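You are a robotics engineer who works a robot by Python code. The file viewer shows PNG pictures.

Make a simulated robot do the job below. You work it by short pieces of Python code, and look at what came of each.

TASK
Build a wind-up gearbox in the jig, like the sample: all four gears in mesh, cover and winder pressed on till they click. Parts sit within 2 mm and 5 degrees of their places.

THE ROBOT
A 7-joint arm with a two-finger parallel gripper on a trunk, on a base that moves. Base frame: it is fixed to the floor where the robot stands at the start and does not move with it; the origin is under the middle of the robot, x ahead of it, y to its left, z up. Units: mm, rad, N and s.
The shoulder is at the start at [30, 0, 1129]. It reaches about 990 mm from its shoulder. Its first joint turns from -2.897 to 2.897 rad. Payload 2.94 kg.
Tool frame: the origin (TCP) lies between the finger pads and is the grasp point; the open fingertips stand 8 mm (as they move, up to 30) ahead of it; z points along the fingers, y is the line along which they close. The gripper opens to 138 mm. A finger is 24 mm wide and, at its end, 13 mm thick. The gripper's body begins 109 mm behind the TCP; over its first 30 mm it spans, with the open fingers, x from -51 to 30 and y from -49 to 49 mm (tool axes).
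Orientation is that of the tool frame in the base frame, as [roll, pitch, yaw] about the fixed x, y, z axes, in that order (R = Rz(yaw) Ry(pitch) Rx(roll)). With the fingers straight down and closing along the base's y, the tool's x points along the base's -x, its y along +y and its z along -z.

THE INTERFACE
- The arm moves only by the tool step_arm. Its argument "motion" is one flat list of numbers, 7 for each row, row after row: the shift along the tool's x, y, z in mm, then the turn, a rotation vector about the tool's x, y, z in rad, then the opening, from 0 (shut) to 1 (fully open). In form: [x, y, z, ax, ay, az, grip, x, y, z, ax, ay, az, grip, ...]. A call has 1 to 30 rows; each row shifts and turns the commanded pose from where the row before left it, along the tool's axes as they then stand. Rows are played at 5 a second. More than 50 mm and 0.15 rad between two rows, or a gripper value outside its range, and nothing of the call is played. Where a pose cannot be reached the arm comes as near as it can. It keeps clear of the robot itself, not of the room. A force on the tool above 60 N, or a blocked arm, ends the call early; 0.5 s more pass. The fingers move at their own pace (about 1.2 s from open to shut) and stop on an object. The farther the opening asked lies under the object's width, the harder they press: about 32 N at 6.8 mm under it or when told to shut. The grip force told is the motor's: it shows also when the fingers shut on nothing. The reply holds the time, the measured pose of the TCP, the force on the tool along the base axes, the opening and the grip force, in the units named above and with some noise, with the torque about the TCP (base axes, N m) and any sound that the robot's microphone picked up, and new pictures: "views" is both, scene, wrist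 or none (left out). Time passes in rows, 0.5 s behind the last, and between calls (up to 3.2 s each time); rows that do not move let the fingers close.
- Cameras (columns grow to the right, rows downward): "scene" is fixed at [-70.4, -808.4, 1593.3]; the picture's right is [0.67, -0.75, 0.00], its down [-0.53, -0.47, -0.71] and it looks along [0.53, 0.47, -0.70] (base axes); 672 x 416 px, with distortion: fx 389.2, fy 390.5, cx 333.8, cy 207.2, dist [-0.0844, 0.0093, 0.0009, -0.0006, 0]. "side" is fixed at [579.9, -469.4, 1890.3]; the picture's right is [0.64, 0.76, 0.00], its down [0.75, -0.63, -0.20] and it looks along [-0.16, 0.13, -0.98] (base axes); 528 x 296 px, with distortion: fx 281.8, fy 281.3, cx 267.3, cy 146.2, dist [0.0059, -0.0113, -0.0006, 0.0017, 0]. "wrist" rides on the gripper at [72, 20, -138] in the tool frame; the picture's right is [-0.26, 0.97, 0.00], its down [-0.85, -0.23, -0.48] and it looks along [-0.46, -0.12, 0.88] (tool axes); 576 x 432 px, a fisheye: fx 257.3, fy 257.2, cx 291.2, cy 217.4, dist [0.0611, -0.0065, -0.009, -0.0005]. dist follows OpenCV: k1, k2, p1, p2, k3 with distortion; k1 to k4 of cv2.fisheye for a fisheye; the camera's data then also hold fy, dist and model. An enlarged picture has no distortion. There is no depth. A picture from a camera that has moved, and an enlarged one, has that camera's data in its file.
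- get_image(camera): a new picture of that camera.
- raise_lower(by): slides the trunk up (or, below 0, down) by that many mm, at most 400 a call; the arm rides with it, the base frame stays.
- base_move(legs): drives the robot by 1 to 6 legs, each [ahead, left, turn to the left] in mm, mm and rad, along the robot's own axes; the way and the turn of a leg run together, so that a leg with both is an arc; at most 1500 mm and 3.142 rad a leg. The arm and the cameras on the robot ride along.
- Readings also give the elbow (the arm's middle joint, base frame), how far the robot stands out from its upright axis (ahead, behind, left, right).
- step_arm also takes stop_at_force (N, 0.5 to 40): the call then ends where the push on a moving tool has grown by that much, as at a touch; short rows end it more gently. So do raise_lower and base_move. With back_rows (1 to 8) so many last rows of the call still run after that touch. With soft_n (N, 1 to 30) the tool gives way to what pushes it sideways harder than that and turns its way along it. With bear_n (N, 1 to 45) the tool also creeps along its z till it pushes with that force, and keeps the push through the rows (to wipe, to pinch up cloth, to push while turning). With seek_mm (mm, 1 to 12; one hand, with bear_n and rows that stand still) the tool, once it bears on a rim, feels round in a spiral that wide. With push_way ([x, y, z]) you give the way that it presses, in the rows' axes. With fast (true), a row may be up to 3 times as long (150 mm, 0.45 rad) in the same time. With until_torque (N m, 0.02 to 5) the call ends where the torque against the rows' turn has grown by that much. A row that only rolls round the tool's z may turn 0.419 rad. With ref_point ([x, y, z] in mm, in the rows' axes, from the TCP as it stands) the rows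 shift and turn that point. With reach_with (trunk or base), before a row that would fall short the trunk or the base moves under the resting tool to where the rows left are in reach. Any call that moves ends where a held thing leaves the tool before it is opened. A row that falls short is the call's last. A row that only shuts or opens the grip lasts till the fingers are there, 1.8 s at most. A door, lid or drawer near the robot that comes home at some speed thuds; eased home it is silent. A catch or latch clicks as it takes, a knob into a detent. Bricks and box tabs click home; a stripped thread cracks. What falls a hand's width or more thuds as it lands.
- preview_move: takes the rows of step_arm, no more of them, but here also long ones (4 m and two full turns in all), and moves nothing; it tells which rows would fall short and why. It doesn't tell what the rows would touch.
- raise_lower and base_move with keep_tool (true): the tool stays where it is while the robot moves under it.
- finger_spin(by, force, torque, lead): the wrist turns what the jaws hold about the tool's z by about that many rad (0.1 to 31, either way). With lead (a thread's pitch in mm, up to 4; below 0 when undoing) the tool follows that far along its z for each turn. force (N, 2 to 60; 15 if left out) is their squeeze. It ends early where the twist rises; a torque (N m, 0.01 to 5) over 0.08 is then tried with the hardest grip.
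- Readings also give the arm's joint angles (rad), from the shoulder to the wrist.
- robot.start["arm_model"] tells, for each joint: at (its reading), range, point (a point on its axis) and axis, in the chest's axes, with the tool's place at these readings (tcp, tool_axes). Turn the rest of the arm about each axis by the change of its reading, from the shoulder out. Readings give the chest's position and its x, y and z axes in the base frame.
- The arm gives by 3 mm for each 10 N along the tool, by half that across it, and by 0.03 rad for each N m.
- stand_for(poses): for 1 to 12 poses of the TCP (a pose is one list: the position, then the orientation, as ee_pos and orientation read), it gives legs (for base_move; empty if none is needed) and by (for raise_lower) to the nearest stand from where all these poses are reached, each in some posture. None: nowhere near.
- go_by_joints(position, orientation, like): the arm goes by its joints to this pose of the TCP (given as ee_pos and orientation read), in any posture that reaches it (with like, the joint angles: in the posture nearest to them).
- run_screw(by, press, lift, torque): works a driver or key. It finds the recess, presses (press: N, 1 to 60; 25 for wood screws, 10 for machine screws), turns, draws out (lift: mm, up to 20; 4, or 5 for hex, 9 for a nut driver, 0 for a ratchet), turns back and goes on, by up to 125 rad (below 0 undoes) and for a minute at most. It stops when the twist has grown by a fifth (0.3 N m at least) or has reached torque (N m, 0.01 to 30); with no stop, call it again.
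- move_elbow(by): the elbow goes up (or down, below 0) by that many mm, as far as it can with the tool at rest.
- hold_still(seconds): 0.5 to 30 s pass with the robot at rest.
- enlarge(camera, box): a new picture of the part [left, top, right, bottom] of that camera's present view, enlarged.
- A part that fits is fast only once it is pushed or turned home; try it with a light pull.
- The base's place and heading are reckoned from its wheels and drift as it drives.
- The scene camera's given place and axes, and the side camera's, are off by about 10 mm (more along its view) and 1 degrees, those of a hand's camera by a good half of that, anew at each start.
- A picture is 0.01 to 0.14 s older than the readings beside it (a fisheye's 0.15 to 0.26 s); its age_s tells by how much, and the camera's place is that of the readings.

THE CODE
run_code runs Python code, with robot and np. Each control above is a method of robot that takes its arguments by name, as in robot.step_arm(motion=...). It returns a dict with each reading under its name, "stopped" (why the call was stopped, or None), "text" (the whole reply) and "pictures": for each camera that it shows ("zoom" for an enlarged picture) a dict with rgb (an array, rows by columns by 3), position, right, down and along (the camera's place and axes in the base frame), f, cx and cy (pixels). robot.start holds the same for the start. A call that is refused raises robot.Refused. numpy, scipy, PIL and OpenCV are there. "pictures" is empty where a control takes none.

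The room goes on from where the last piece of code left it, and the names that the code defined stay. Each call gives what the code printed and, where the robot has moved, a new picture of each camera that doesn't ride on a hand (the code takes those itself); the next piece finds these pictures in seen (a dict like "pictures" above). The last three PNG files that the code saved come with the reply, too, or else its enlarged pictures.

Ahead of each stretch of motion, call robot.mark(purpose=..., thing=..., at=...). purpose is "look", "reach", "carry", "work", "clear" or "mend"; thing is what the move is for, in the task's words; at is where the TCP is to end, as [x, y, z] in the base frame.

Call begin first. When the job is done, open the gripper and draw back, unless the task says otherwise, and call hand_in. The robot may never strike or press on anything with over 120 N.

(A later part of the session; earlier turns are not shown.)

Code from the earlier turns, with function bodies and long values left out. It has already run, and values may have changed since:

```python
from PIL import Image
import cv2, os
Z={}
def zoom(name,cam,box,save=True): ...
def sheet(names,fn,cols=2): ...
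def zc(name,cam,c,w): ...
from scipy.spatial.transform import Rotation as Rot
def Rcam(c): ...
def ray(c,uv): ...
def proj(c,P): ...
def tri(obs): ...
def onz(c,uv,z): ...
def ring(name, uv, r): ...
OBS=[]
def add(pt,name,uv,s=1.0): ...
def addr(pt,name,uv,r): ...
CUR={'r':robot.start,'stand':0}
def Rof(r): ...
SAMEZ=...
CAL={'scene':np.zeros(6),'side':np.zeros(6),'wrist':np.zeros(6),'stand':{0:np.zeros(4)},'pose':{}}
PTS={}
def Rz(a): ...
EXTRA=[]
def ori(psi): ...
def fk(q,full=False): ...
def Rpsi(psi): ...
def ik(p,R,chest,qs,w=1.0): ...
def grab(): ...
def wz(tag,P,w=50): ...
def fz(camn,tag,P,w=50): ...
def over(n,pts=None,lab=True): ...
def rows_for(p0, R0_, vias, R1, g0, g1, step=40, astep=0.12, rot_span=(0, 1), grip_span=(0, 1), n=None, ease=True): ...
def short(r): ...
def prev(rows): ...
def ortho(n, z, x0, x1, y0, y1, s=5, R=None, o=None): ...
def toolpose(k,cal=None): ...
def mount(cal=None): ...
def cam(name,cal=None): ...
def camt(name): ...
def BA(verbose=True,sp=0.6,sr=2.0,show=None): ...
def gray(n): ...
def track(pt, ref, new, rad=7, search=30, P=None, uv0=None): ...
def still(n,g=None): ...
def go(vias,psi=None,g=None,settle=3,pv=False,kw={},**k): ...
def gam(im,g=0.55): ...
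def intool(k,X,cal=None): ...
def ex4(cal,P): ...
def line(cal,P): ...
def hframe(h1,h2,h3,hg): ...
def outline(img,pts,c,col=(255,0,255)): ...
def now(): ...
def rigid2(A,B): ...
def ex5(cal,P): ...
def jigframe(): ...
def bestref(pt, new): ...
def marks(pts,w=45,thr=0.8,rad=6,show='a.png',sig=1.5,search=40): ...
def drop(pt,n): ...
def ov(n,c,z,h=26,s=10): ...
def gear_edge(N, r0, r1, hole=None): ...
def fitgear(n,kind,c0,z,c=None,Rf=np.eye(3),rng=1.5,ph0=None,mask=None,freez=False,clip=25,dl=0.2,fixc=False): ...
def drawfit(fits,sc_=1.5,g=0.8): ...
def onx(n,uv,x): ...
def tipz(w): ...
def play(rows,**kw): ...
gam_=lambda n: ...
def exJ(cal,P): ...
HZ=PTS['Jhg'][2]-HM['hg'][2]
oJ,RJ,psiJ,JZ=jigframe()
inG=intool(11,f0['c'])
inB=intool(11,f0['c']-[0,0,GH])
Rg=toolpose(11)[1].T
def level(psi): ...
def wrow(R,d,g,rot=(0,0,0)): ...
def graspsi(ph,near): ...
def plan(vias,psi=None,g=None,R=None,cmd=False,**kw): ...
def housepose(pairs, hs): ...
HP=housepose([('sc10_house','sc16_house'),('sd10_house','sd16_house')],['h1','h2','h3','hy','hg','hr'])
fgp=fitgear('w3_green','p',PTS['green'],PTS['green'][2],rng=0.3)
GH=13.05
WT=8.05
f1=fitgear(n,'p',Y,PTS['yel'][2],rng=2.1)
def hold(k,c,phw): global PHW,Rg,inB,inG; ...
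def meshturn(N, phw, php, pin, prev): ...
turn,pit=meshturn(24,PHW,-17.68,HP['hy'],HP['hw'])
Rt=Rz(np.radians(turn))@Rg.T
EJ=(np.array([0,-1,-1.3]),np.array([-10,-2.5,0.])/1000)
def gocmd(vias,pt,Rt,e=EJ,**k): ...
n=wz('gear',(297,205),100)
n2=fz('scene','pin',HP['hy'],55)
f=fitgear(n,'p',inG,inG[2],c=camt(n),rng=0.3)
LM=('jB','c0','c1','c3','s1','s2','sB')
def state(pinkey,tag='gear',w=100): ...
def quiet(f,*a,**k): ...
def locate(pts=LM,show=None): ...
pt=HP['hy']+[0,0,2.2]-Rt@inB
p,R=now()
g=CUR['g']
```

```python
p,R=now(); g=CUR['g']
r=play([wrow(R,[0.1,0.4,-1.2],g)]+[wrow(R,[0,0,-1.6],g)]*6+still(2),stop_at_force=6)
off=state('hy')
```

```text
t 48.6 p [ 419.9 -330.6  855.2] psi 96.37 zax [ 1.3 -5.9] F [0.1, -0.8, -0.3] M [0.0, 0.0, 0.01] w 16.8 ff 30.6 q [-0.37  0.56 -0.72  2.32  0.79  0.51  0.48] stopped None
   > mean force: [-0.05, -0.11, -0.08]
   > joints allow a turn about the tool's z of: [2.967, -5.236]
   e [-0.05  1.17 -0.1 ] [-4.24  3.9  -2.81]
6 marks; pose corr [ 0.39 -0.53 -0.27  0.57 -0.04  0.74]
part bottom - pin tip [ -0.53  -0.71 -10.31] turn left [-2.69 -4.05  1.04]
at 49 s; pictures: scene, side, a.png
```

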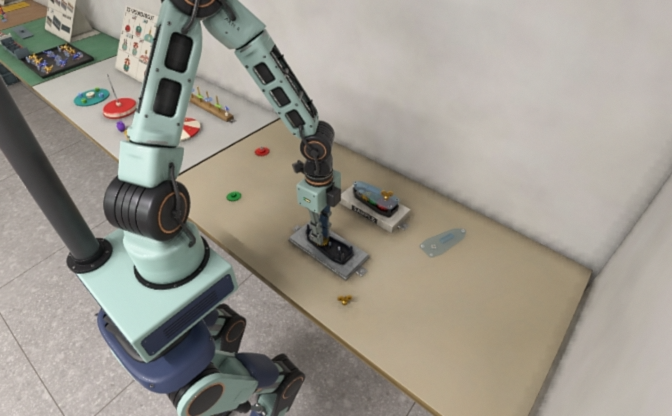

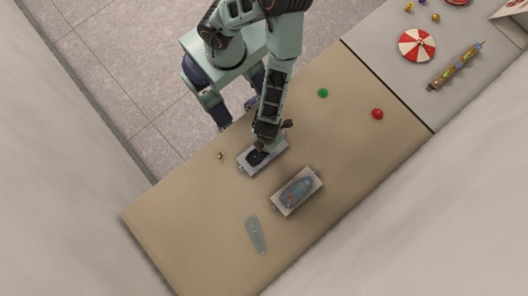

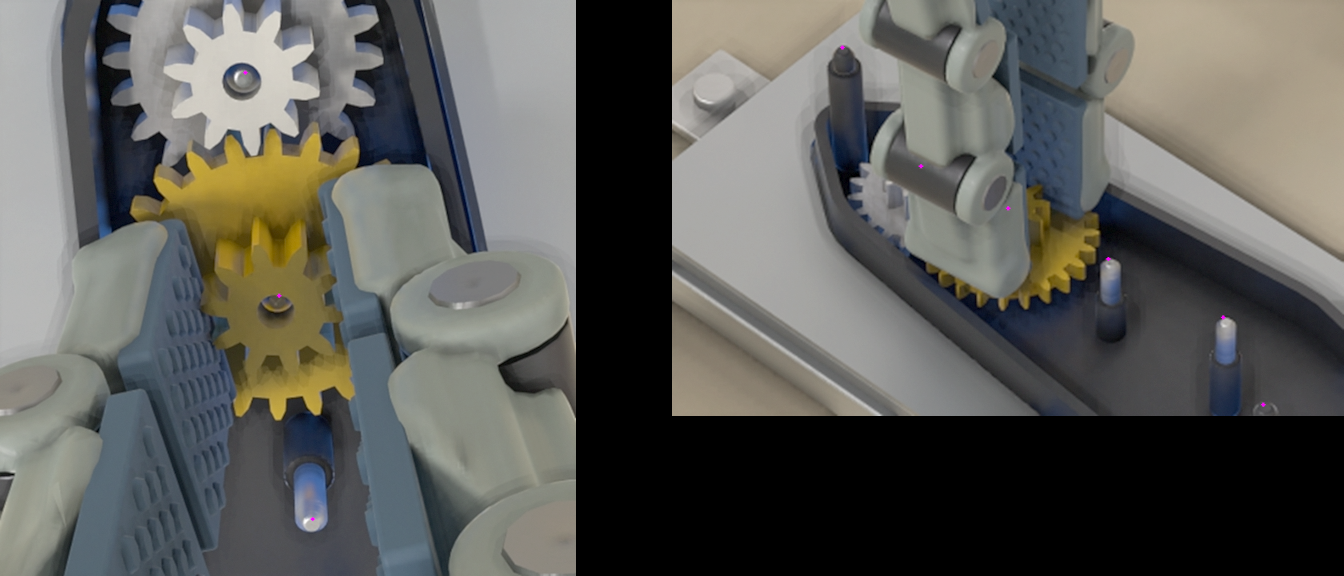

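```python
psi=graspsi(fgp['ph'],100); print(psi)
p,R=now(); G=PTS['green'].copy()
robot.mark(purpose='clear',thing='yellow gear',at=list(p+[0,0,40]))
play([[0,0,0,0,0,0,0.17],[0,0,0,0,0,0,0.17],[0,0,-6,0,0,0,0.17],[0,0,-14,0,0,0,0.18],[0,0,-22,0,0,0,0.2]])
robot.mark(purpose='reach',thing='green gear',at=[G[0],G[1],G[2]+13.6])
go([[p[0],p[1]+30,925],[G[0],G[1],925],[G[0],G[1],866]],psi=psi,g=0.24,pv=True,step=45,cmd=True,rot_span=(0,0.8))
grab(); k=CUR['pose']
Image.fromarray(Z['w%d_full'%k]['rgb']).resize((1152,864)).save('w.png')
n=fz('scene','house',oJ+[0,10,HZ+15],70);n2=fz('side','house',oJ+[0,10,HZ+15],64);n3=fz('scene','pin',HP['hy'],47)
sheet([gam(Z[k]['rgb'],.7) for k in (n,n2,n3)],'a.png');print(n,n2,n3)
```

```text
104.33458482853874
t 50.2 p [ 419.3 -331.1  897.6] psi 96.43 zax [  9.8 -10. ] F [0.5, 1.4, -0.2] M [-0.02, -0.04, 0.01] w 27.6 ff 0.0 q [-0.49  0.46 -0.86  2.32  0.64  0.59  0.61] stopped None
   > joints allow a turn about the tool's z of: [2.967, -5.236]
   e [-0.43  0.61  0.3 ] [-8.31 -4.61 -1.77]
13 rows: every row is in reach
t 52.9 p [389.7   0.6 864.9] psi 104.22 zax [ 3.  -5.4] F [0.3, -0.2, -0.8] M [0.03, -0.03, 0.02] w 32.9 ff 0.0 q [-1.27  0.6  -0.71  2.18  0.7   0.6   1.38] stopped None
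   > mean force: [0.16, -0.04, -0.16]
   > joints allow a turn about the tool's z of: [2.094, -5.934]
   e [ 1.42  2.5  -1.1 ] [-5.42 -3.02 -1.98]
sc23_house sd23_house sc23_pin
at 53 s; pictures: scene, side, w.png, a.png
```

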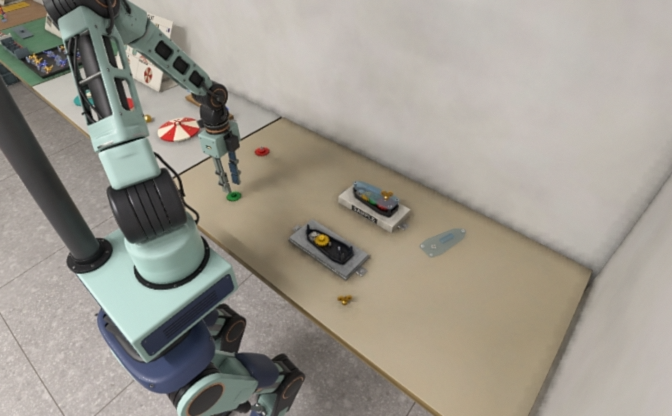

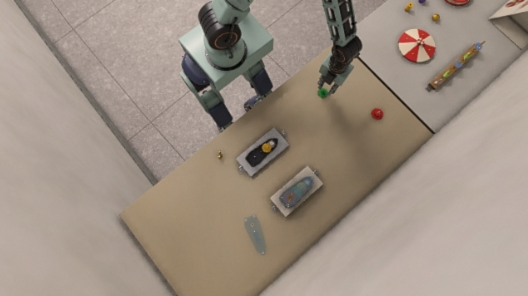

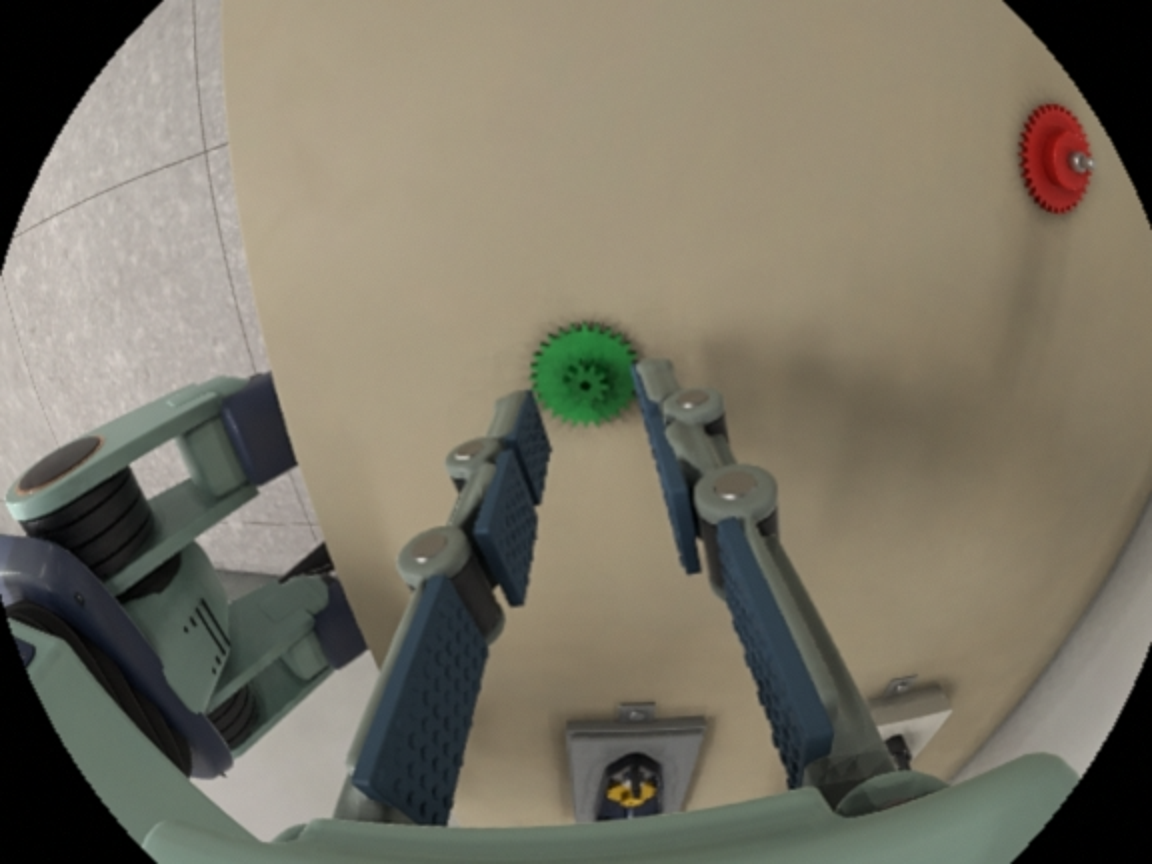

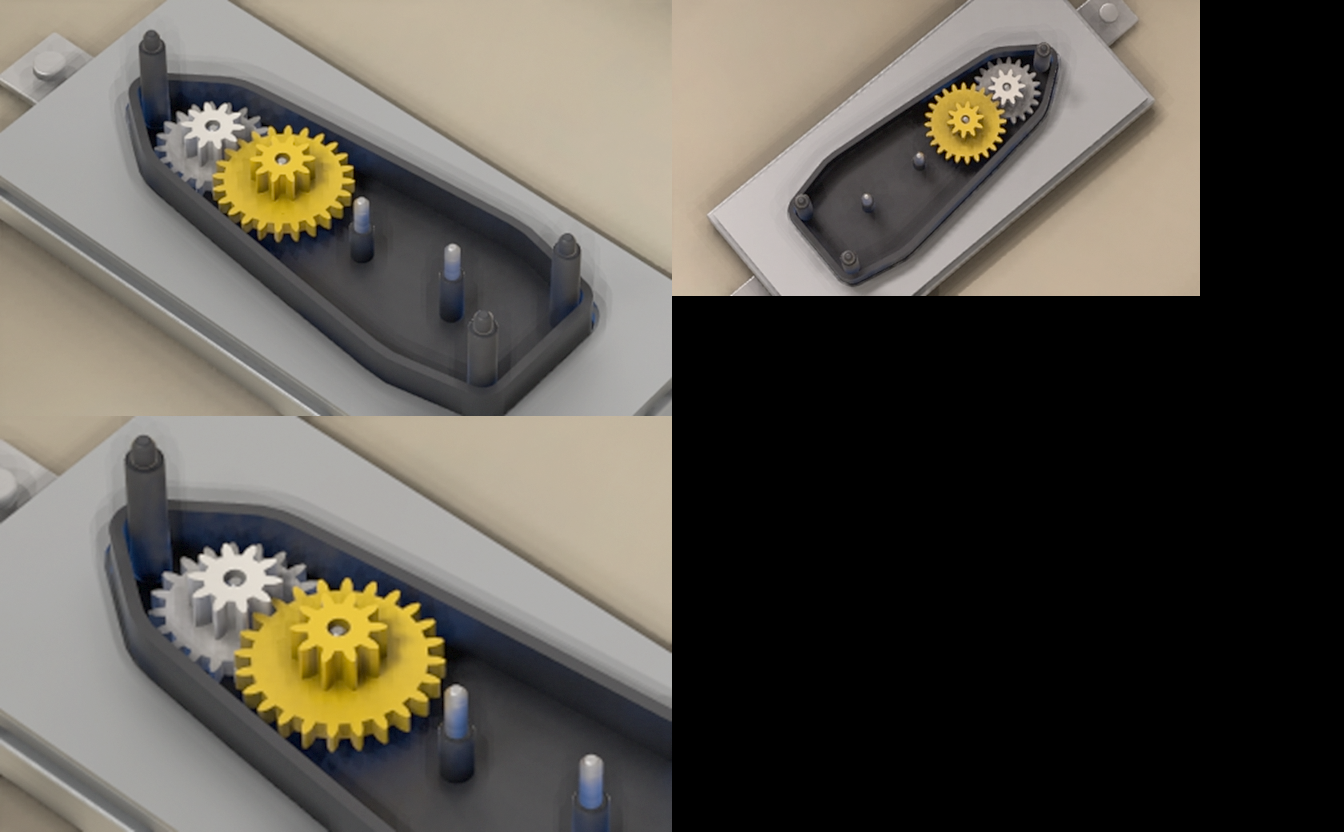

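```python
HP=housepose([('sc10_house','sc23_house'),('sd10_house','sd23_house')],['h1','h2','h3','hg','hr'])
fa=fitgear('sc23_pin','p',HP['hy'],HZ+22.5,rng=0.9,dl=.3); fb=fitgear('sd23_house','p',HP['hy'],HZ+22.5,rng=0.9,dl=.4)
print('yellow top',tri([(cam(fa['n']),fa['uvc']),(cam(fb['n']),fb['uvc'])])[0]-[0,0,HZ],HP['hy'],fa['ph'],fb['ph']); PHP=(fa['ph']+fb['ph'])/2
marks(['jB','sB','red'],show=None,thr=0.85,rad=4)
n=wz('green',PTS['green']-[0,0,5],66)
f1=fitgear(n,'p',PTS['green'],PTS['green'][2],rng=2.1); add('green',n,f1['uvc'],1); BA(False); print(CAL['pose'][CUR['pose']])
f1=fitgear(n,'p',PTS['green'],PTS['green'][2],rng=0.3); f2=fitgear(n,'green',f1['c'],PTS['green'][2]-WT,rng=0.3)
im0=drawfit([f1,f2],1.3); fw0=f2
G=f1['c'].copy(); psi=graspsi(f1['ph'],100)
tgt=[G[0],G[1],G[2]-5.6+tipz(16.8)]
if f1['score']>0.6:
    rows=plan([tgt],psi=psi,g=0.21,step=13)
    rows+=still(1,0.21)+[[0,0,0,0,0,0,0.05]]+still(2,0.05)
    play(rows); grab()
    marks(['jB','sB','red'],show=None,thr=0.85,rad=4)
    BA(False); k=CUR['pose']; print(CAL['pose'].get(k),now()[0]-tgt)
    n=wz('green',G-[0,0,4],74)
    f1=fitgear(n,'p',G,PTS['green'][2],rng=2.1); f2=fitgear(n,'green',f1['c'],PTS['green'][2]-WT,rng=0.3)
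    sheet([im0,drawfit([f1,f2],1.3)],'a.png'); print(intool(k,f1['c']))
```

```text
housing shift [-0.18  0.29 -0.03] n 10 rms 0.45
yellow top [ 420.41 -330.62   21.83] [ 420.51 -330.56  838.9 ] -11.701725694762793 -11.517544697123185
jB w14_jB [283.91 268.78] 0.694 [ 4.47 -3.57]
sB w4_sB [257.68 251.94] 0.751 [ 0.14 -8.33]
red sc_red [381.18 481.36] 0.538 [ 6.05 -8.22]
[ 0.12 -0.44  0.18 -0.21 -0.06  0.01]
w23_green [388.25  -1.67 820.12] phase -3.48 score 0.82
w23_green [388.25  -1.64 812.07] phase 0.25 score 0.80
t 54.9 p [386.8  -4.3 832.3] psi 104.56 zax [-0.6 -0.1] F [-0.4, -0.5, 3.8] M [-0.03, 0.02, -0.02] w 16.6 ff 28.4 q [-1.2   0.67 -0.63  2.19  0.81  0.53  1.27] stopped None
   > mean force: [-0.05, 0.11, 3.05]
   > joints allow a turn about the tool's z of: [2.094, -5.934]
   e [ 0.18 -0.74 -2.69] [-5.78 -2.51 -1.23]
jB w14_jB [274.39 267.27] 0.637 [-2.48  0.15]
sB w4_sB [241.72 248.77] 0.616 [-10.24  -6.02]
red outside
None [-1.45 -2.63 -1.77]
w24_green [386.2   -2.02 820.12] phase -3.54 score 0.74
w24_green [386.22  -2.03 812.07] phase 0.20 score 0.49
[ 2.36 -0.   12.18]
at 55 s; pictures: scene, side, a.png
```

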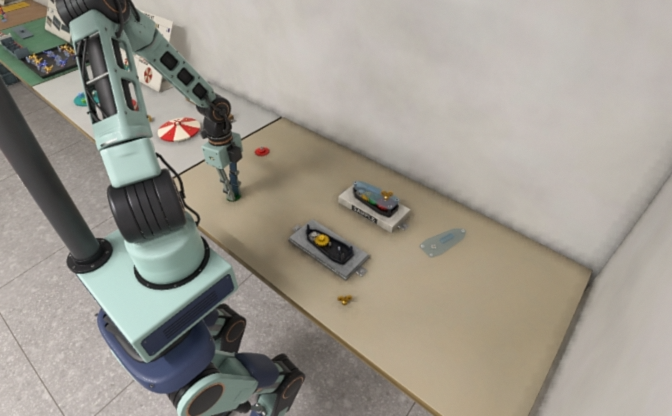

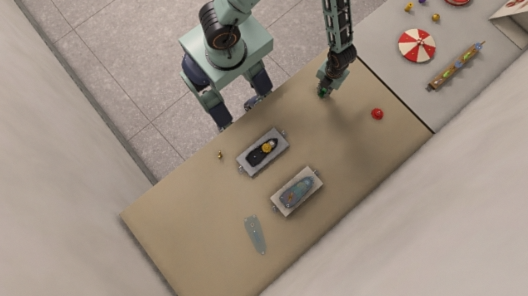

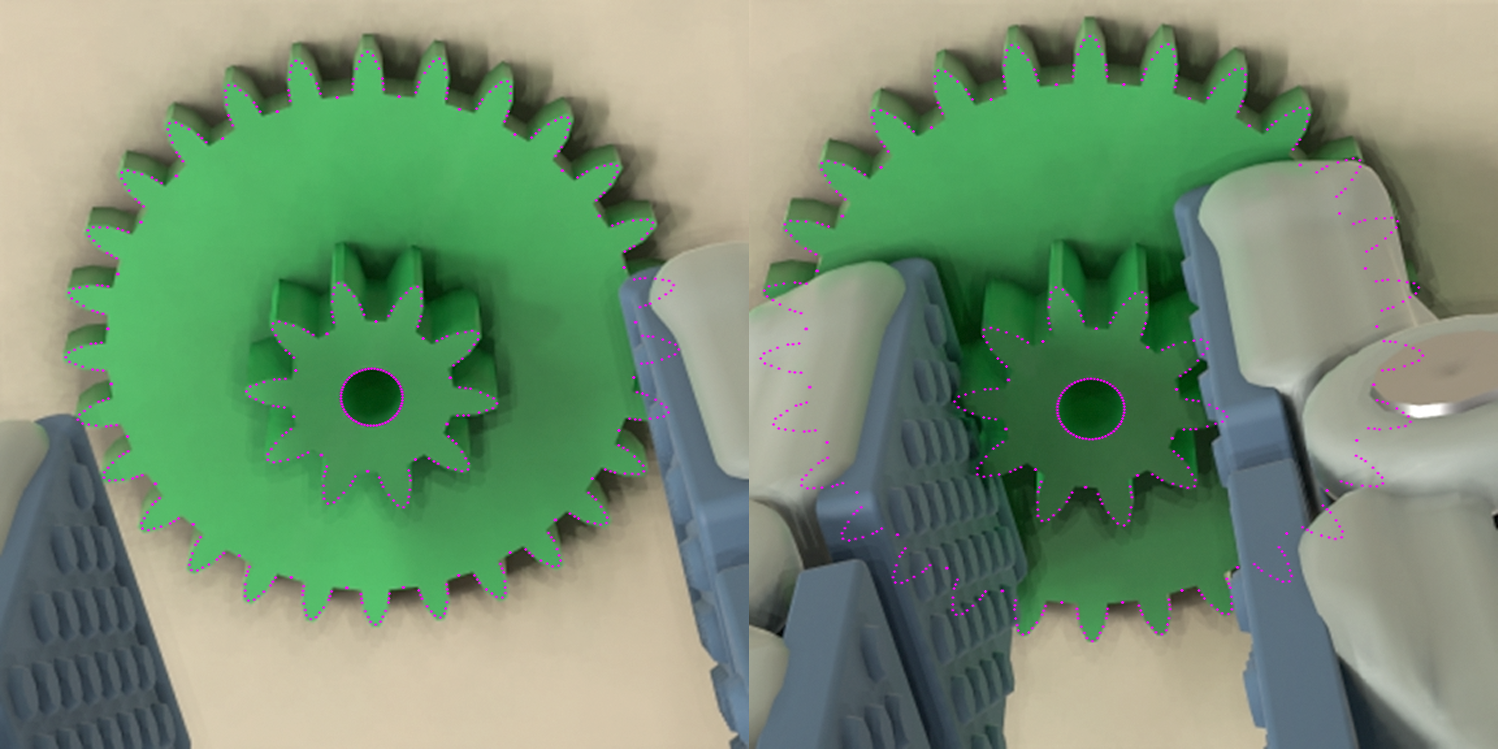

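```python
WZ=CAL['wrist'][2]; GZ=PTS['green'][2]
def gauge(cal,P): return np.array([(cal['wrist'][2]-WZ)/0.02,(P['green'][2]-GZ)/0.03])
EXTRA[:]=[ex4,ex5,exJ,gauge]
HP=housepose([('sc10_house','sc23_house'),('sd10_house','sd23_house')],['h1','h2','h3','hg','hr']); HZ=PTS['Jhg'][2]-26.3
a=fitgear('w23_green','green',fw0['c'],fw0['c'][2],rng=0,freez=True,ph0=np.radians(.25)); b=fitgear('w24_green','green',f2['c'],f2['c'][2],rng=0,freez=True,ph0=np.radians(.2))
print(a['c'],b['c'],HZ)
dz=0.5*((b['c'][2]-f2['c'][2])-(a['c'][2]-fw0['c'][2])); print('depth correction',dz)
f1=fitgear('w24_green','p',f1['c'],PTS['green'][2]+dz,rng=0.3)
hold(CUR['pose'],f1['c'],0.22); print(inG)
turn,pit=meshturn(28,PHW,PHP,HP['hg'],HP['hy']); turn+=pit*np.round((92-104.5-turn)/pit); print(turn,pit)
Rt=Rz(np.radians(turn))@Rg.T
pt=HP['hg']+[0,0,7]-Rt@inB; print(pt)
robot.mark(purpose='carry',thing='green gear',at=list(pt-[0,0,17]))
p,R=now()
EJ=(np.array([0.5,0.3,-0.6]),np.array([-7,0,-1.])/1000)
gocmd([[p[0],p[1],925],[pt[0],pt[1],930]],pt,Rt,e=EJ,pv=True,step=45,settle=4)
off=state('hg')
f=fitgear('w%d_gear'%CUR['pose'],'p',inG,inG[2],c=camt('w%d_gear'%CUR['pose']),rng=0.3); print(f['c'],inG)
```

```text
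housing shift [-0.18  0.29 -0.03] n 10 rms 0.46
[388.25  -1.76 811.76] [386.22  -2.31 811.47] 817.3857676281918
depth correction -0.1459185597145165
[ 2.29 -0.02 12.32]
-8.480573641074725 12.857142857142858
[ 420.92 -361.18  876.06]
16 rows: every row is in reach
t 58.2 p [ 420.  -359.9  874.8] psi 96.09 zax [3.4 2.4] F [0.0, -0.1, 0.3] M [-0.03, 0.03, 0.0] w 16.6 ff 28.8 q [-0.33  0.54 -0.78  2.29  0.74  0.58  0.45] stopped None
   > mean force: [-0.02, 0.07, -0.3]
   > joints allow a turn about the tool's z of: [2.967, -5.236]
   e [-0.42  1.58 -1.86] [-4.57 -3.95 -1.  ]
7 marks; pose corr [-0.26 -1.2  -0.32  0.53 -0.3   0.34]
part bottom - pin tip [-1.07  0.15  5.43] turn left [-2.96  4.25 -0.35]
[ 2.34  0.01 12.32] [ 2.29 -0.02 12.32]
at 58 s; pictures: scene, side, a.png
```

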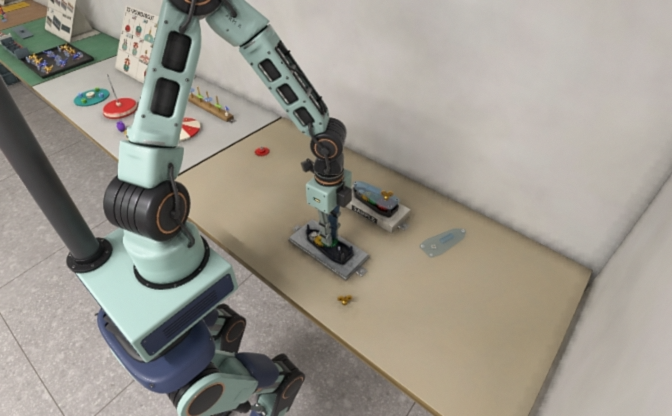

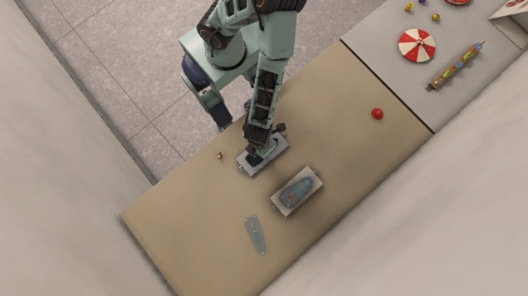

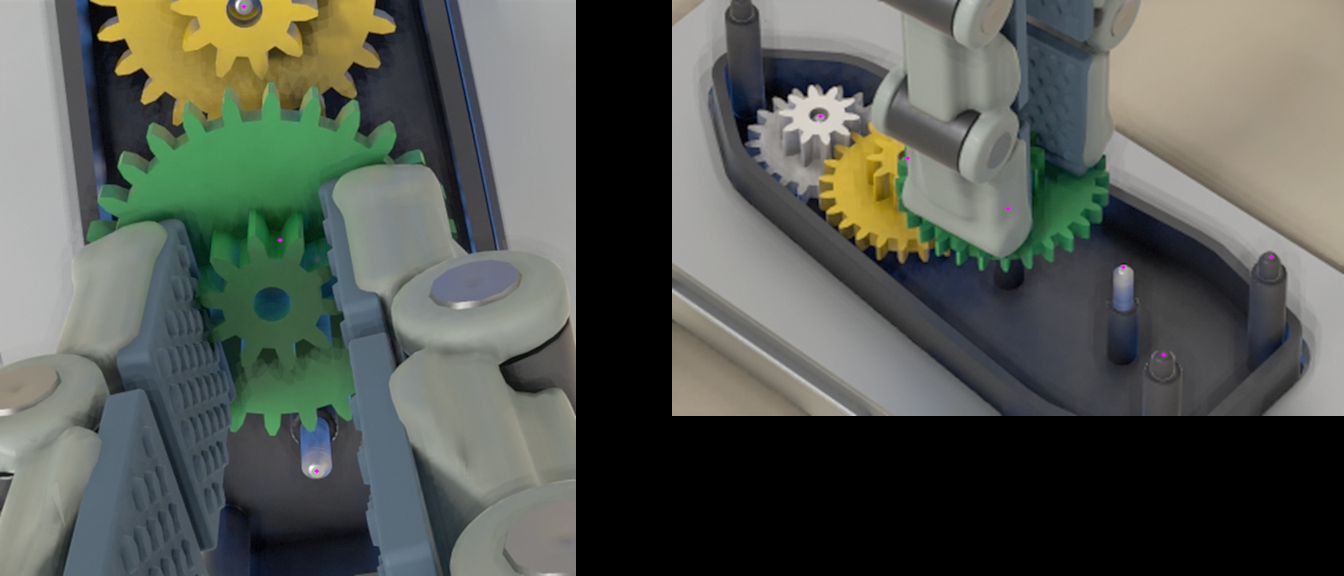

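```python
p,R=now(); g=CUR['g']
play([wrow(R,[0.75,-0.1,-2.2],g),wrow(R,[0,0,-1.8],g)]+still(2))
off=state('hg')
if np.hypot(*off[:2])<0.85:
    p,R=now(); D=off[2]+11.2
    r=play([wrow(R,[-0.5*off[0],-0.5*off[1],-D/8],g)]+[wrow(R,[0,0,-D/8],g)]*7+still(2),stop_at_force=6)
    off=state('hg')
```

```text
t 59.1 p [ 420.4 -361.8  872.5] psi 96.09 zax [3.4 2.4] F [0.3, 0.5, 0.7] M [-0.03, 0.04, 0.02] w 16.6 ff 28.0 q [-0.33  0.55 -0.78  2.29  0.74  0.57  0.44] stopped None
   > mean force: [0.46, 0.06, -0.44]
   > joints allow a turn about the tool's z of: [2.967, -5.236]
   e [-0.75 -0.24 -0.15] [-4.57 -3.95 -1.  ]
7 marks; pose corr [-0.27  0.25 -0.48  0.19  0.21  0.75]
part bottom - pin tip [-0.69 -0.3   2.97] turn left [-2.63  3.74 -0.76]
t 61.3 p [ 421.7 -361.   857.8] psi 96.09 zax [3.4 2.4] F [0.1, -0.1, 0.4] M [-0.01, 0.0, -0.01] w 16.6 ff 28.1 q [-0.29  0.58 -0.73  2.29  0.79  0.54  0.41] stopped None
   > mean force: [-0.01, -0.18, -0.58]
   > joints allow a turn about the tool's z of: [2.967, -5.236]
   e [ 0.26  0.35 -0.69] [-4.57 -3.95 -1.  ]
6 marks; pose corr [-0.52  0.12  0.25  1.34 -0.05  0.75]
part bottom - pin tip [  0.36   0.39 -11.  ] turn left [-3.77  4.   -0.76]
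at 61 s; pictures: scene, side, a.png
```

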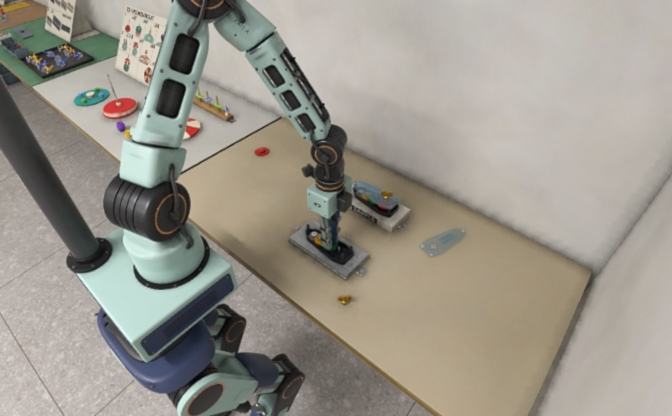

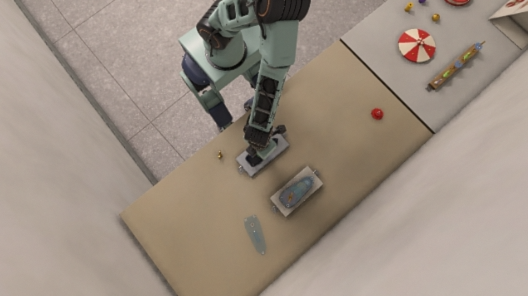

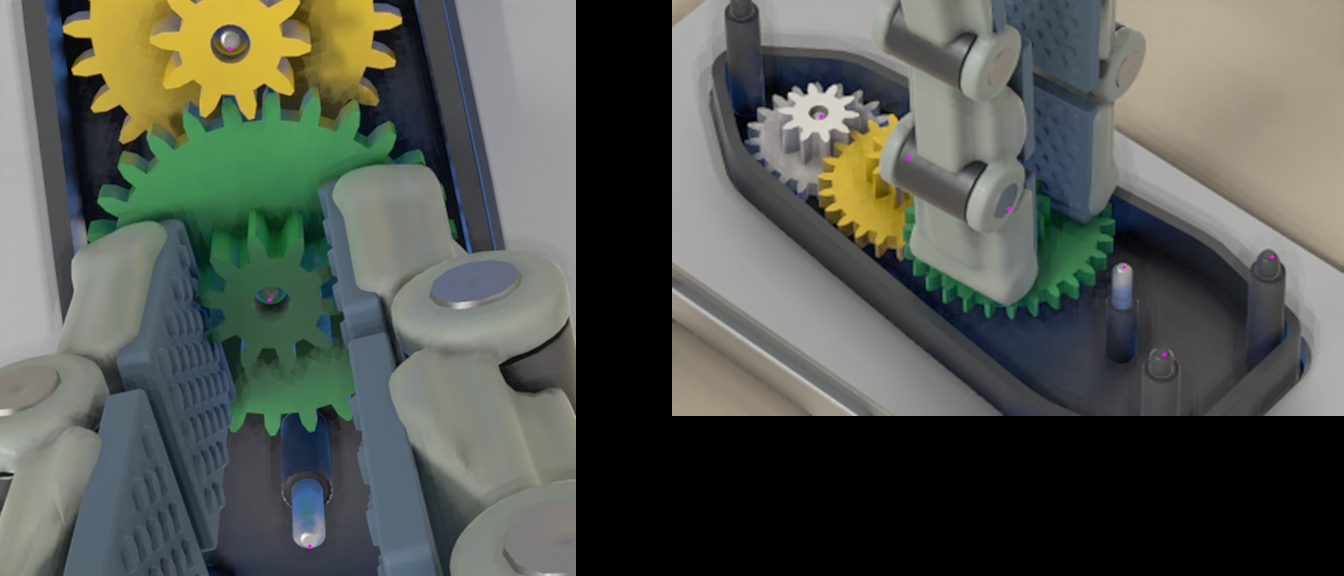

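```python
p,R=now(); Rd=PTS['red'].copy()
# grasp angle that lets the fingers stand square to the housing once the teeth are in step
php=f1['ph']+turn; t_,pit=meshturn(32,-2.58,php,HP['hr'],HP['hg']); psi=90.4-t_; psi+=pit*np.round((102-psi)/pit); print(php,t_,psi)
robot.mark(purpose='clear',thing='green gear',at=list(p+[0,0,40]))
play([[0,0,-0.5,0,0,0,0.17],[0,0,0,0,0,0,0.17],[0,0,-6,0,0,0,0.17],[0,0,-14,0,0,0,0.18],[0,0,-22,0,0,0,0.2]])
robot.mark(purpose='reach',thing='red gear',at=[Rd[0],Rd[1],834.5])
go([[p[0]+5,p[1]+30,930],[Rd[0],Rd[1],930],[Rd[0],Rd[1],872]],psi=psi,g=0.32,pv=True,step=45,cmd=True,rot_span=(0,0.8))
grab(); k=CUR['pose']
Image.fromarray(Z['w%d_full'%k]['rgb']).resize((1152,864)).save('w.png')
n=fz('scene','house',oJ+[0,10,HZ+15],70);n2=fz('side','house',oJ+[0,10,HZ+15],64);n3=fz('scene','pin',HP['hg'],47)
sheet([gam(Z[k]['rgb'],.7) for k in (n,n2,n3)],'a.png');print(n,n2,n3)
```

```text
-12.03495555625563 -4.252119513145431 105.90211951314544
t 63.0 p [ 420.  -358.9  899.2] psi 96.09 zax [5.3 2.6] F [0.6, -1.1, 0.0] M [-0.01, 0.02, -0.01] w 28.2 ff 0.0 q [-0.4   0.48 -0.85  2.29  0.65  0.62  0.53] stopped None
   > joints allow a turn about the tool's z of: [2.967, -5.236]
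   e [-1.47  2.74 -1.79] [-4.35 -5.94 -1.01]
17 rows: every row is in reach
t 66.5 p [596.  109.8 870.9] psi 106.00 zax [ 0.8 -5. ] F [-0.6, 1.3, 0.3] M [-0.02, 0.0, -0.01] w 44.0 ff 0.0 q [-0.97  1.06 -0.7   1.22  0.69  1.09  1.51] stopped None
   > mean force: [0.06, 0.05, -0.43]
   > joints allow a turn about the tool's z of: [1.571, -5.236]
   e [-0.62  2.59 -1.1 ] [-4.97 -0.8   1.66]
sc29_house sd29_house sc29_pin
at 67 s; pictures: scene, side, w.png, a.png
```

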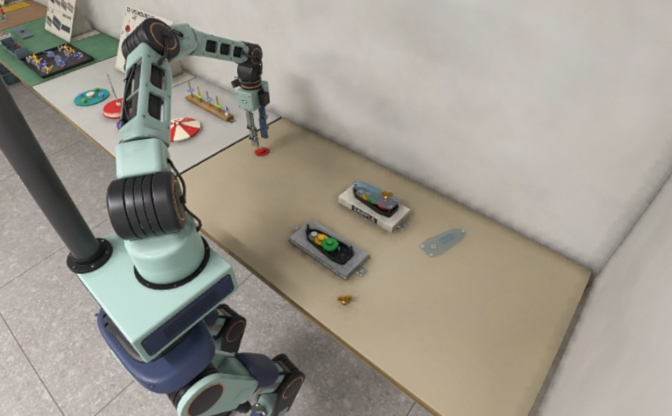

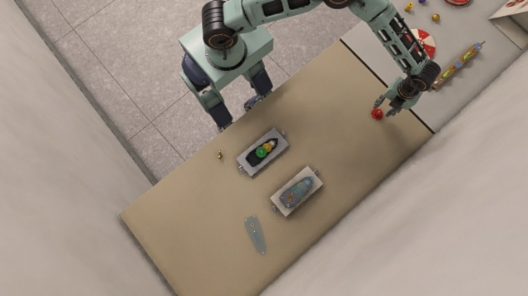

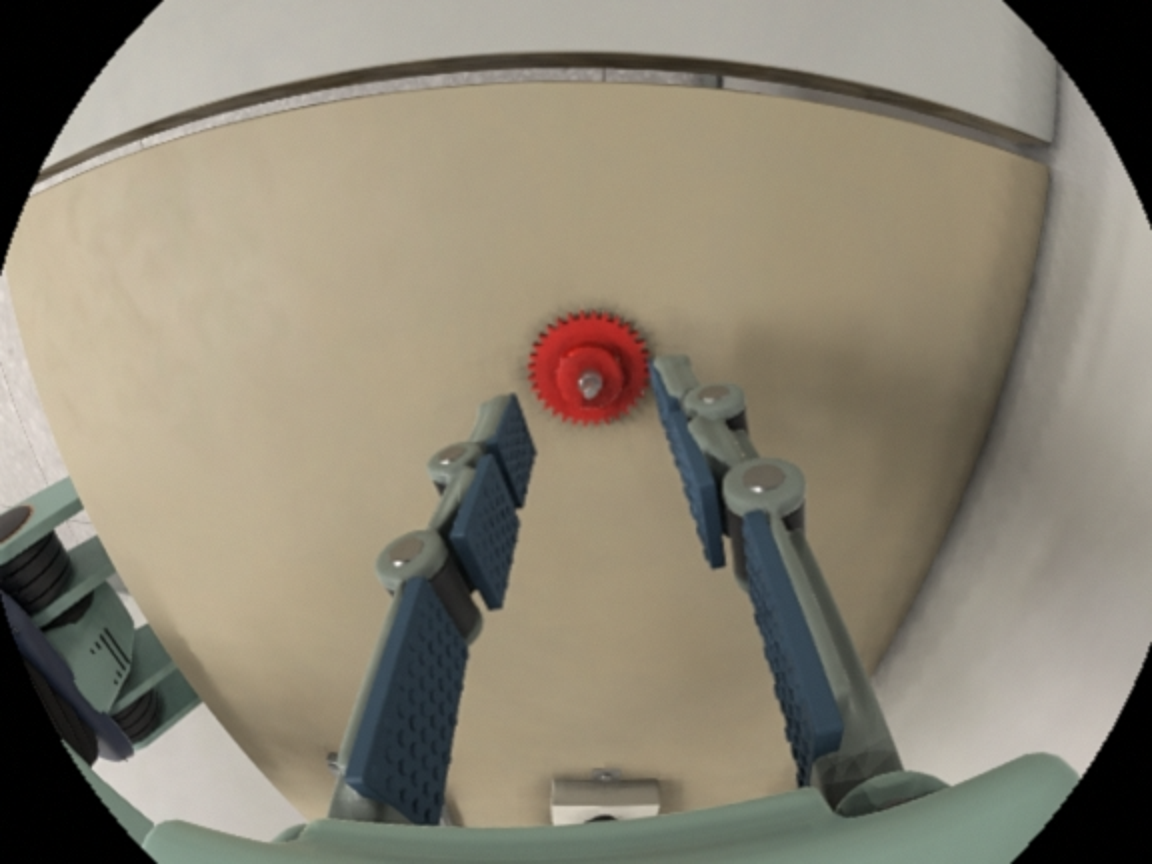

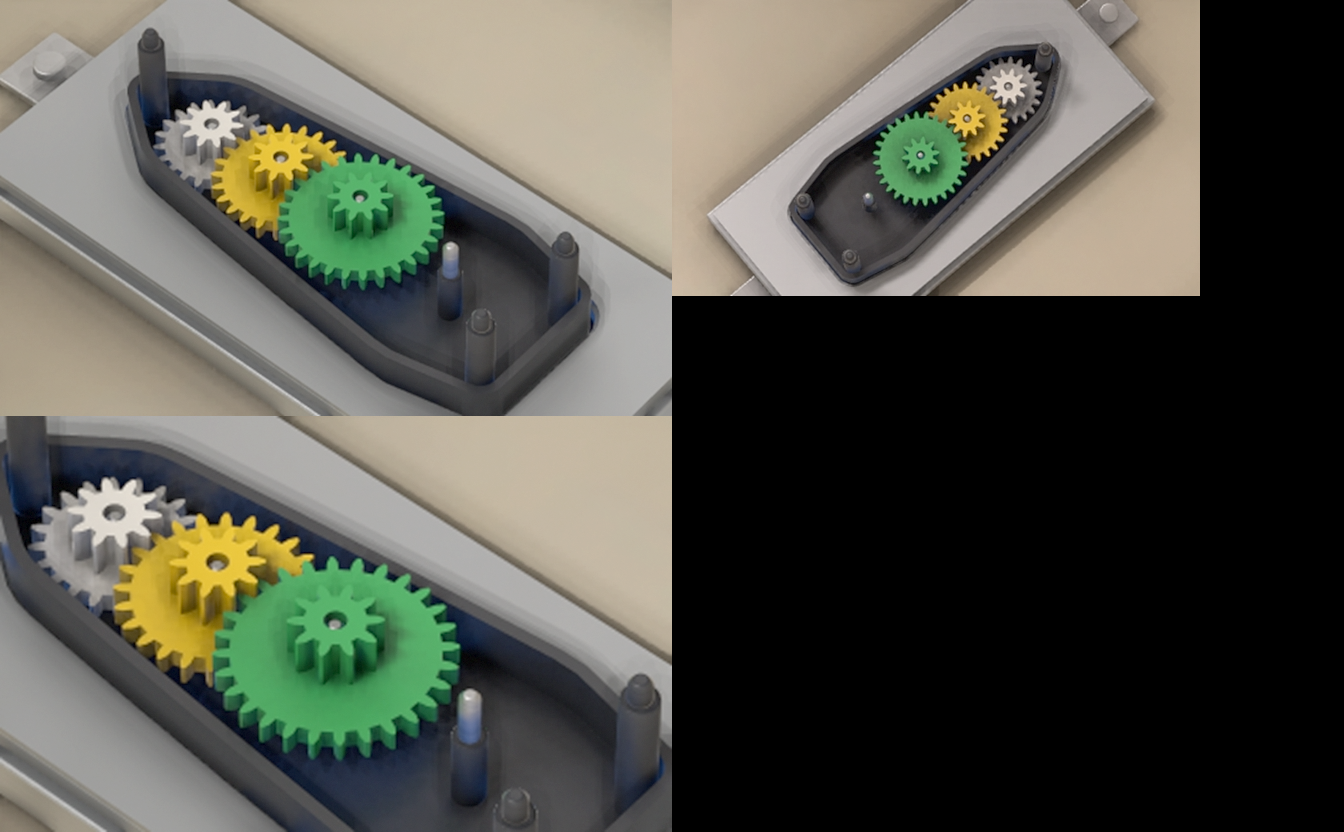

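```python
HP=housepose([('sc10_house','sc29_house'),('sd10_house','sd29_house')],['h1','h2','h3','hr'])
fa=fitgear('sc29_pin','p',HP['hg'],HZ+27.5,rng=0.9,dl=.3); fb=fitgear('sd29_house','p',HP['hg'],HZ+27.5,rng=0.9,dl=.4)
print('green top',tri([(cam(fa['n']),fa['uvc']),(cam(fb['n']),fb['uvc'])])[0]-[0,0,HZ],HP['hg'],fa['ph'],fb['ph'],fa['score'],fb['score']); PHP=(2*fa['ph']+fb['ph'])/3
WZ_=PTS['green'][2]-WT
marks(['t3','sB'],show=None,thr=0.8,rad=5)
n=wz('red',PTS['red']-[0,0,18],74)
f2=fitgear(n,'red',PTS['red'],WZ_,rng=1.8); fw0=f2
f4=fitgear('w4_red','red',PTS['red'],WZ_,rng=0.6)
add('redw',n,f2['uvc'],1); add('redw','w4_red',f4['uvc'],1); PTS['redw']=f2['c'].copy()
uv,mx,d=track('red','w4_red',n,rad=2,search=20); print(uv,mx,d)
if mx>0.75: add('red',n,uv,1)
BA(False); print(CAL['pose'][CUR['pose']],PTS['redw'],PTS['red'],WZ_)
f2=fitgear(n,'red',PTS['redw'],WZ_,rng=0.3); fw0=f2
im=drawfit([f2],1.5); c=cam(n); th=np.linspace(0,2*np.pi,60)
for r_,z_ in [(13,8),(4.5,14),(2.6,19)]:
    for u,v in (proj(c,f2['c']+np.c_[r_*np.cos(th),r_*np.sin(th),th*0+z_])+.5)*1.5-.5: cv2.circle(im,(int(u*16),int(v*16)),14,(0,255,255),-1,cv2.LINE_AA,4)
Image.fromarray(im).save('a.png')
```

```text
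housing shift [-0.02  0.98 -2.05] n 8 rms 0.42
green top [ 420.9  -358.19   26.78] [ 420.87 -358.2   843.69] -11.993945542400894 -12.282957312734268 0.6973375223536297 0.6610668015728257
t3 sc_tc3 [266 286] 0.862 [ 33.03 -40.09]
sB w4_sB [277.36 261.06] 0.727 [-4.37 -5.21]
[308 378] 0.3577995002269745 [20.34 14.68]
[ 0.37 -1.23 -0.85 -1.57  1.43 -1.92] [596.31 107.53 812.79] [596.5  107.54 833.36] 812.0746461357961
w29_red [596.29 107.25 812.07] phase -2.73 score 0.81
at 67 s; pictures: a.png
```

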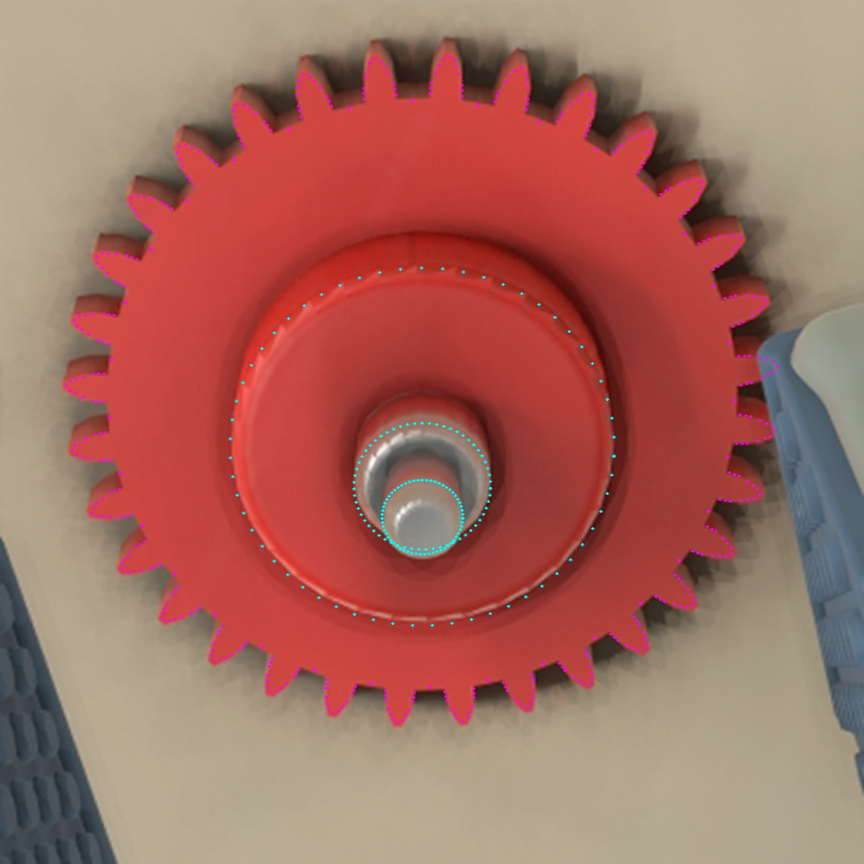

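```python
drop('t3','w29_t3'); add('red','w29_red',(421.5/1.5-.2,527/1.5-.2),1)
SAMEZ.append([]); 
def exred(cal,P): return np.concatenate([(P['redw'][:2]-P['red'][:2])/0.1,[(P['redw'][2]-P['green'][2]+WT)/0.15]])
EXTRA[:]=[ex4,ex5,exJ,gauge,exred]
BA(False); print(CAL['pose'][CUR['pose']],PTS['redw'],PTS['red'])
f2=fitgear('w29_red','red',PTS['redw'],WZ_,rng=0.3); fw0=f2
t_,pit=meshturn(32,f2['ph'],PHP,HP['hr'],HP['hg']); psi=90.3-t_; psi+=pit*np.round((104-psi)/pit); print(psi)
tgt=[f2['c'][0],f2['c'][1],WZ_+3.0+tipz(26)]
rows=plan([tgt],psi=psi,g=0.28,step=13)
rows+=still(1,0.28)+[[0,0,0,0,0,0,0.11]]+still(2,0.11)
play(rows); grab(); k=CUR['pose']; print(now()[0]-tgt)
n=wz('red',np.array(tgt)-[0,0,20],84)
f2=fitgear(n,'red',fw0['c'],WZ_,rng=2.4)
a=fitgear('w29_red','red',fw0['c'],WZ_,rng=0,freez=True,ph0=np.radians(fw0['ph'])); b=fitgear(n,'red',f2['c'],WZ_,rng=0,freez=True,ph0=np.radians(f2['ph'])); print(a['c'],b['c'])
Image.fromarray(drawfit([f2],1.5)).save('a.png'); print(intool(k,f2['c']))
```

```text
[ 0.45 -0.43  0.16 -0.3   0.13  0.01] [596.42 107.74 812.08] [596.44 107.72 832.74]
105.89190532440409
t 68.6 p [596.  107.1 833.8] psi 105.60 zax [4.4 1.2] F [0.6, -0.1, 0.7] M [0.0, -0.04, 0.0] w 25.0 ff 29.0 q [-0.95  1.11 -0.67  1.23  0.71  1.02  1.5 ] stopped None
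   > mean force: [-0.16, 0.05, 0.25]
   > joints allow a turn about the tool's z of: [1.571, -5.411]
   e [-0.6   1.31 -2.58] [-4.03 -5.08 -3.51]
[-0.46 -0.66 -1.65]
[596.44 108.28 813.4 ] [595.8  108.68 813.24]
w30_red [595.85 108.14 812.07] phase -3.59 score 0.47
[ 1.04  0.03 21.73]
at 69 s; pictures: scene, side, a.png
```

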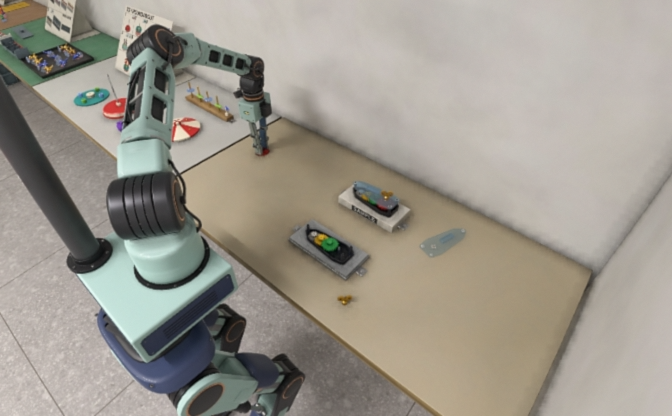

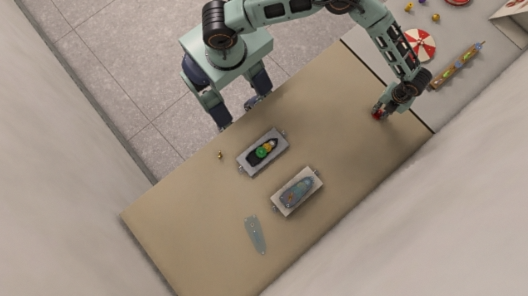

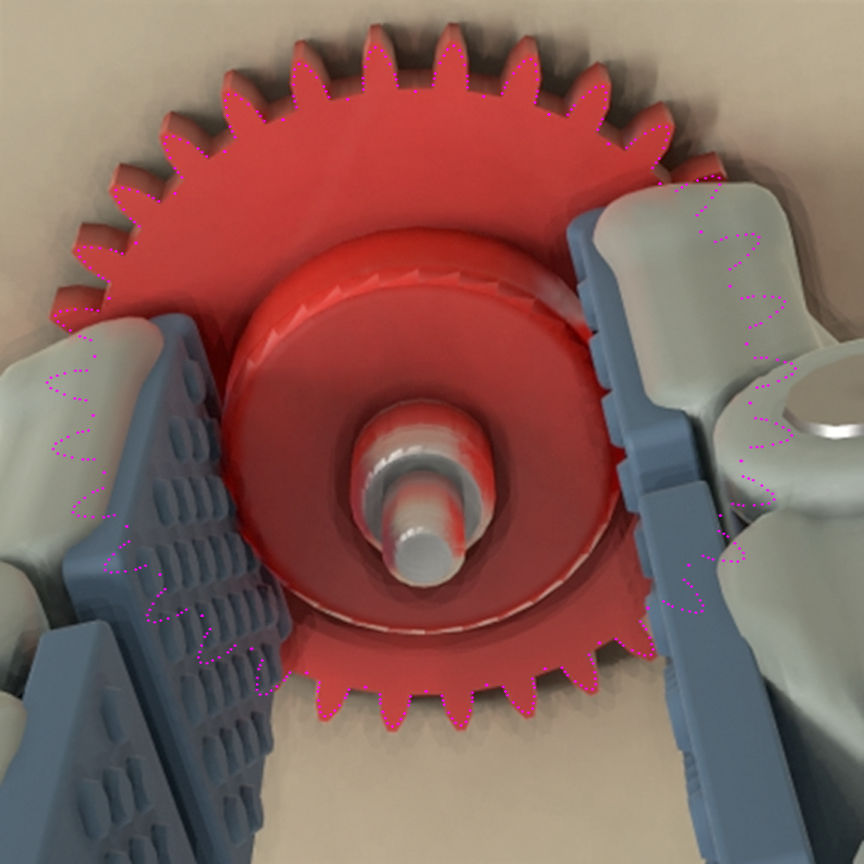

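```python
HP=housepose([('sc10_house','sc29_house'),('sd10_house','sd29_house')],['h1','h2','h3','hr'])
hold(CUR['pose'],f2['c']+[0,0,WT],f2['ph']); inW=intool(CUR['pose'],f2['c'])
turn,pit=meshturn(32,PHW,PHP,HP['hr'],HP['hg']); turn+=pit*np.round((90.3-105.6-turn)/pit); print(turn,pit)
Rt=Rz(np.radians(turn))@Rg.T
pt=HP['hr']+[0,0,12]-Rt@inB; print(pt)
robot.mark(purpose='carry',thing='red gear',at=list(pt-[0,0,23]))
p,R=now()
EJ=(np.array([0,0.5,-1.2]),np.array([-5,-3,-1.])/1000)
gocmd([[p[0],p[1],935],[pt[0],pt[1],940]],pt,Rt,e=EJ,pv=True,step=45,settle=4)
off=state('hr',w=130)
f=fitgear('w%d_gear'%CUR['pose'],'red',inW,inW[2],c=camt('w%d_gear'%CUR['pose']),rng=0.3); print(f['c'],inW)
```

```text
housing shift [-0.02  0.98 -2.05] n 8 rms 0.42
-14.592750658426752 11.25
[ 420.97 -390.56  887.38]
20 rows: every row is in reach
t 72.7 p [ 420.1 -390.4  887.7] psi 91.21 zax [3.6 1.1] F [-0.1, 0.4, 1.0] M [0.03, -0.01, 0.0] w 25.0 ff 29.5 q [-0.3   0.55 -0.84  2.25  0.72  0.64  0.48] stopped None
   > mean force: [0.15, 0.47, -0.13]
   > joints allow a turn about the tool's z of: [2.967, -5.236]
   e [-0.87  0.66 -0.88] [-4.01 -1.99  2.69]
5 marks; pose corr [-0.23 -0.41 -0.65  0.3   0.39 -0.9 ]
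part bottom - pin tip [-1.14 -0.22 11.68] turn left [-1.28 -1.41 -2.8 ]
[ 1.12 -0.05 21.73] [ 1.04  0.03 21.73]
at 73 s; pictures: scene, side, a.png
```

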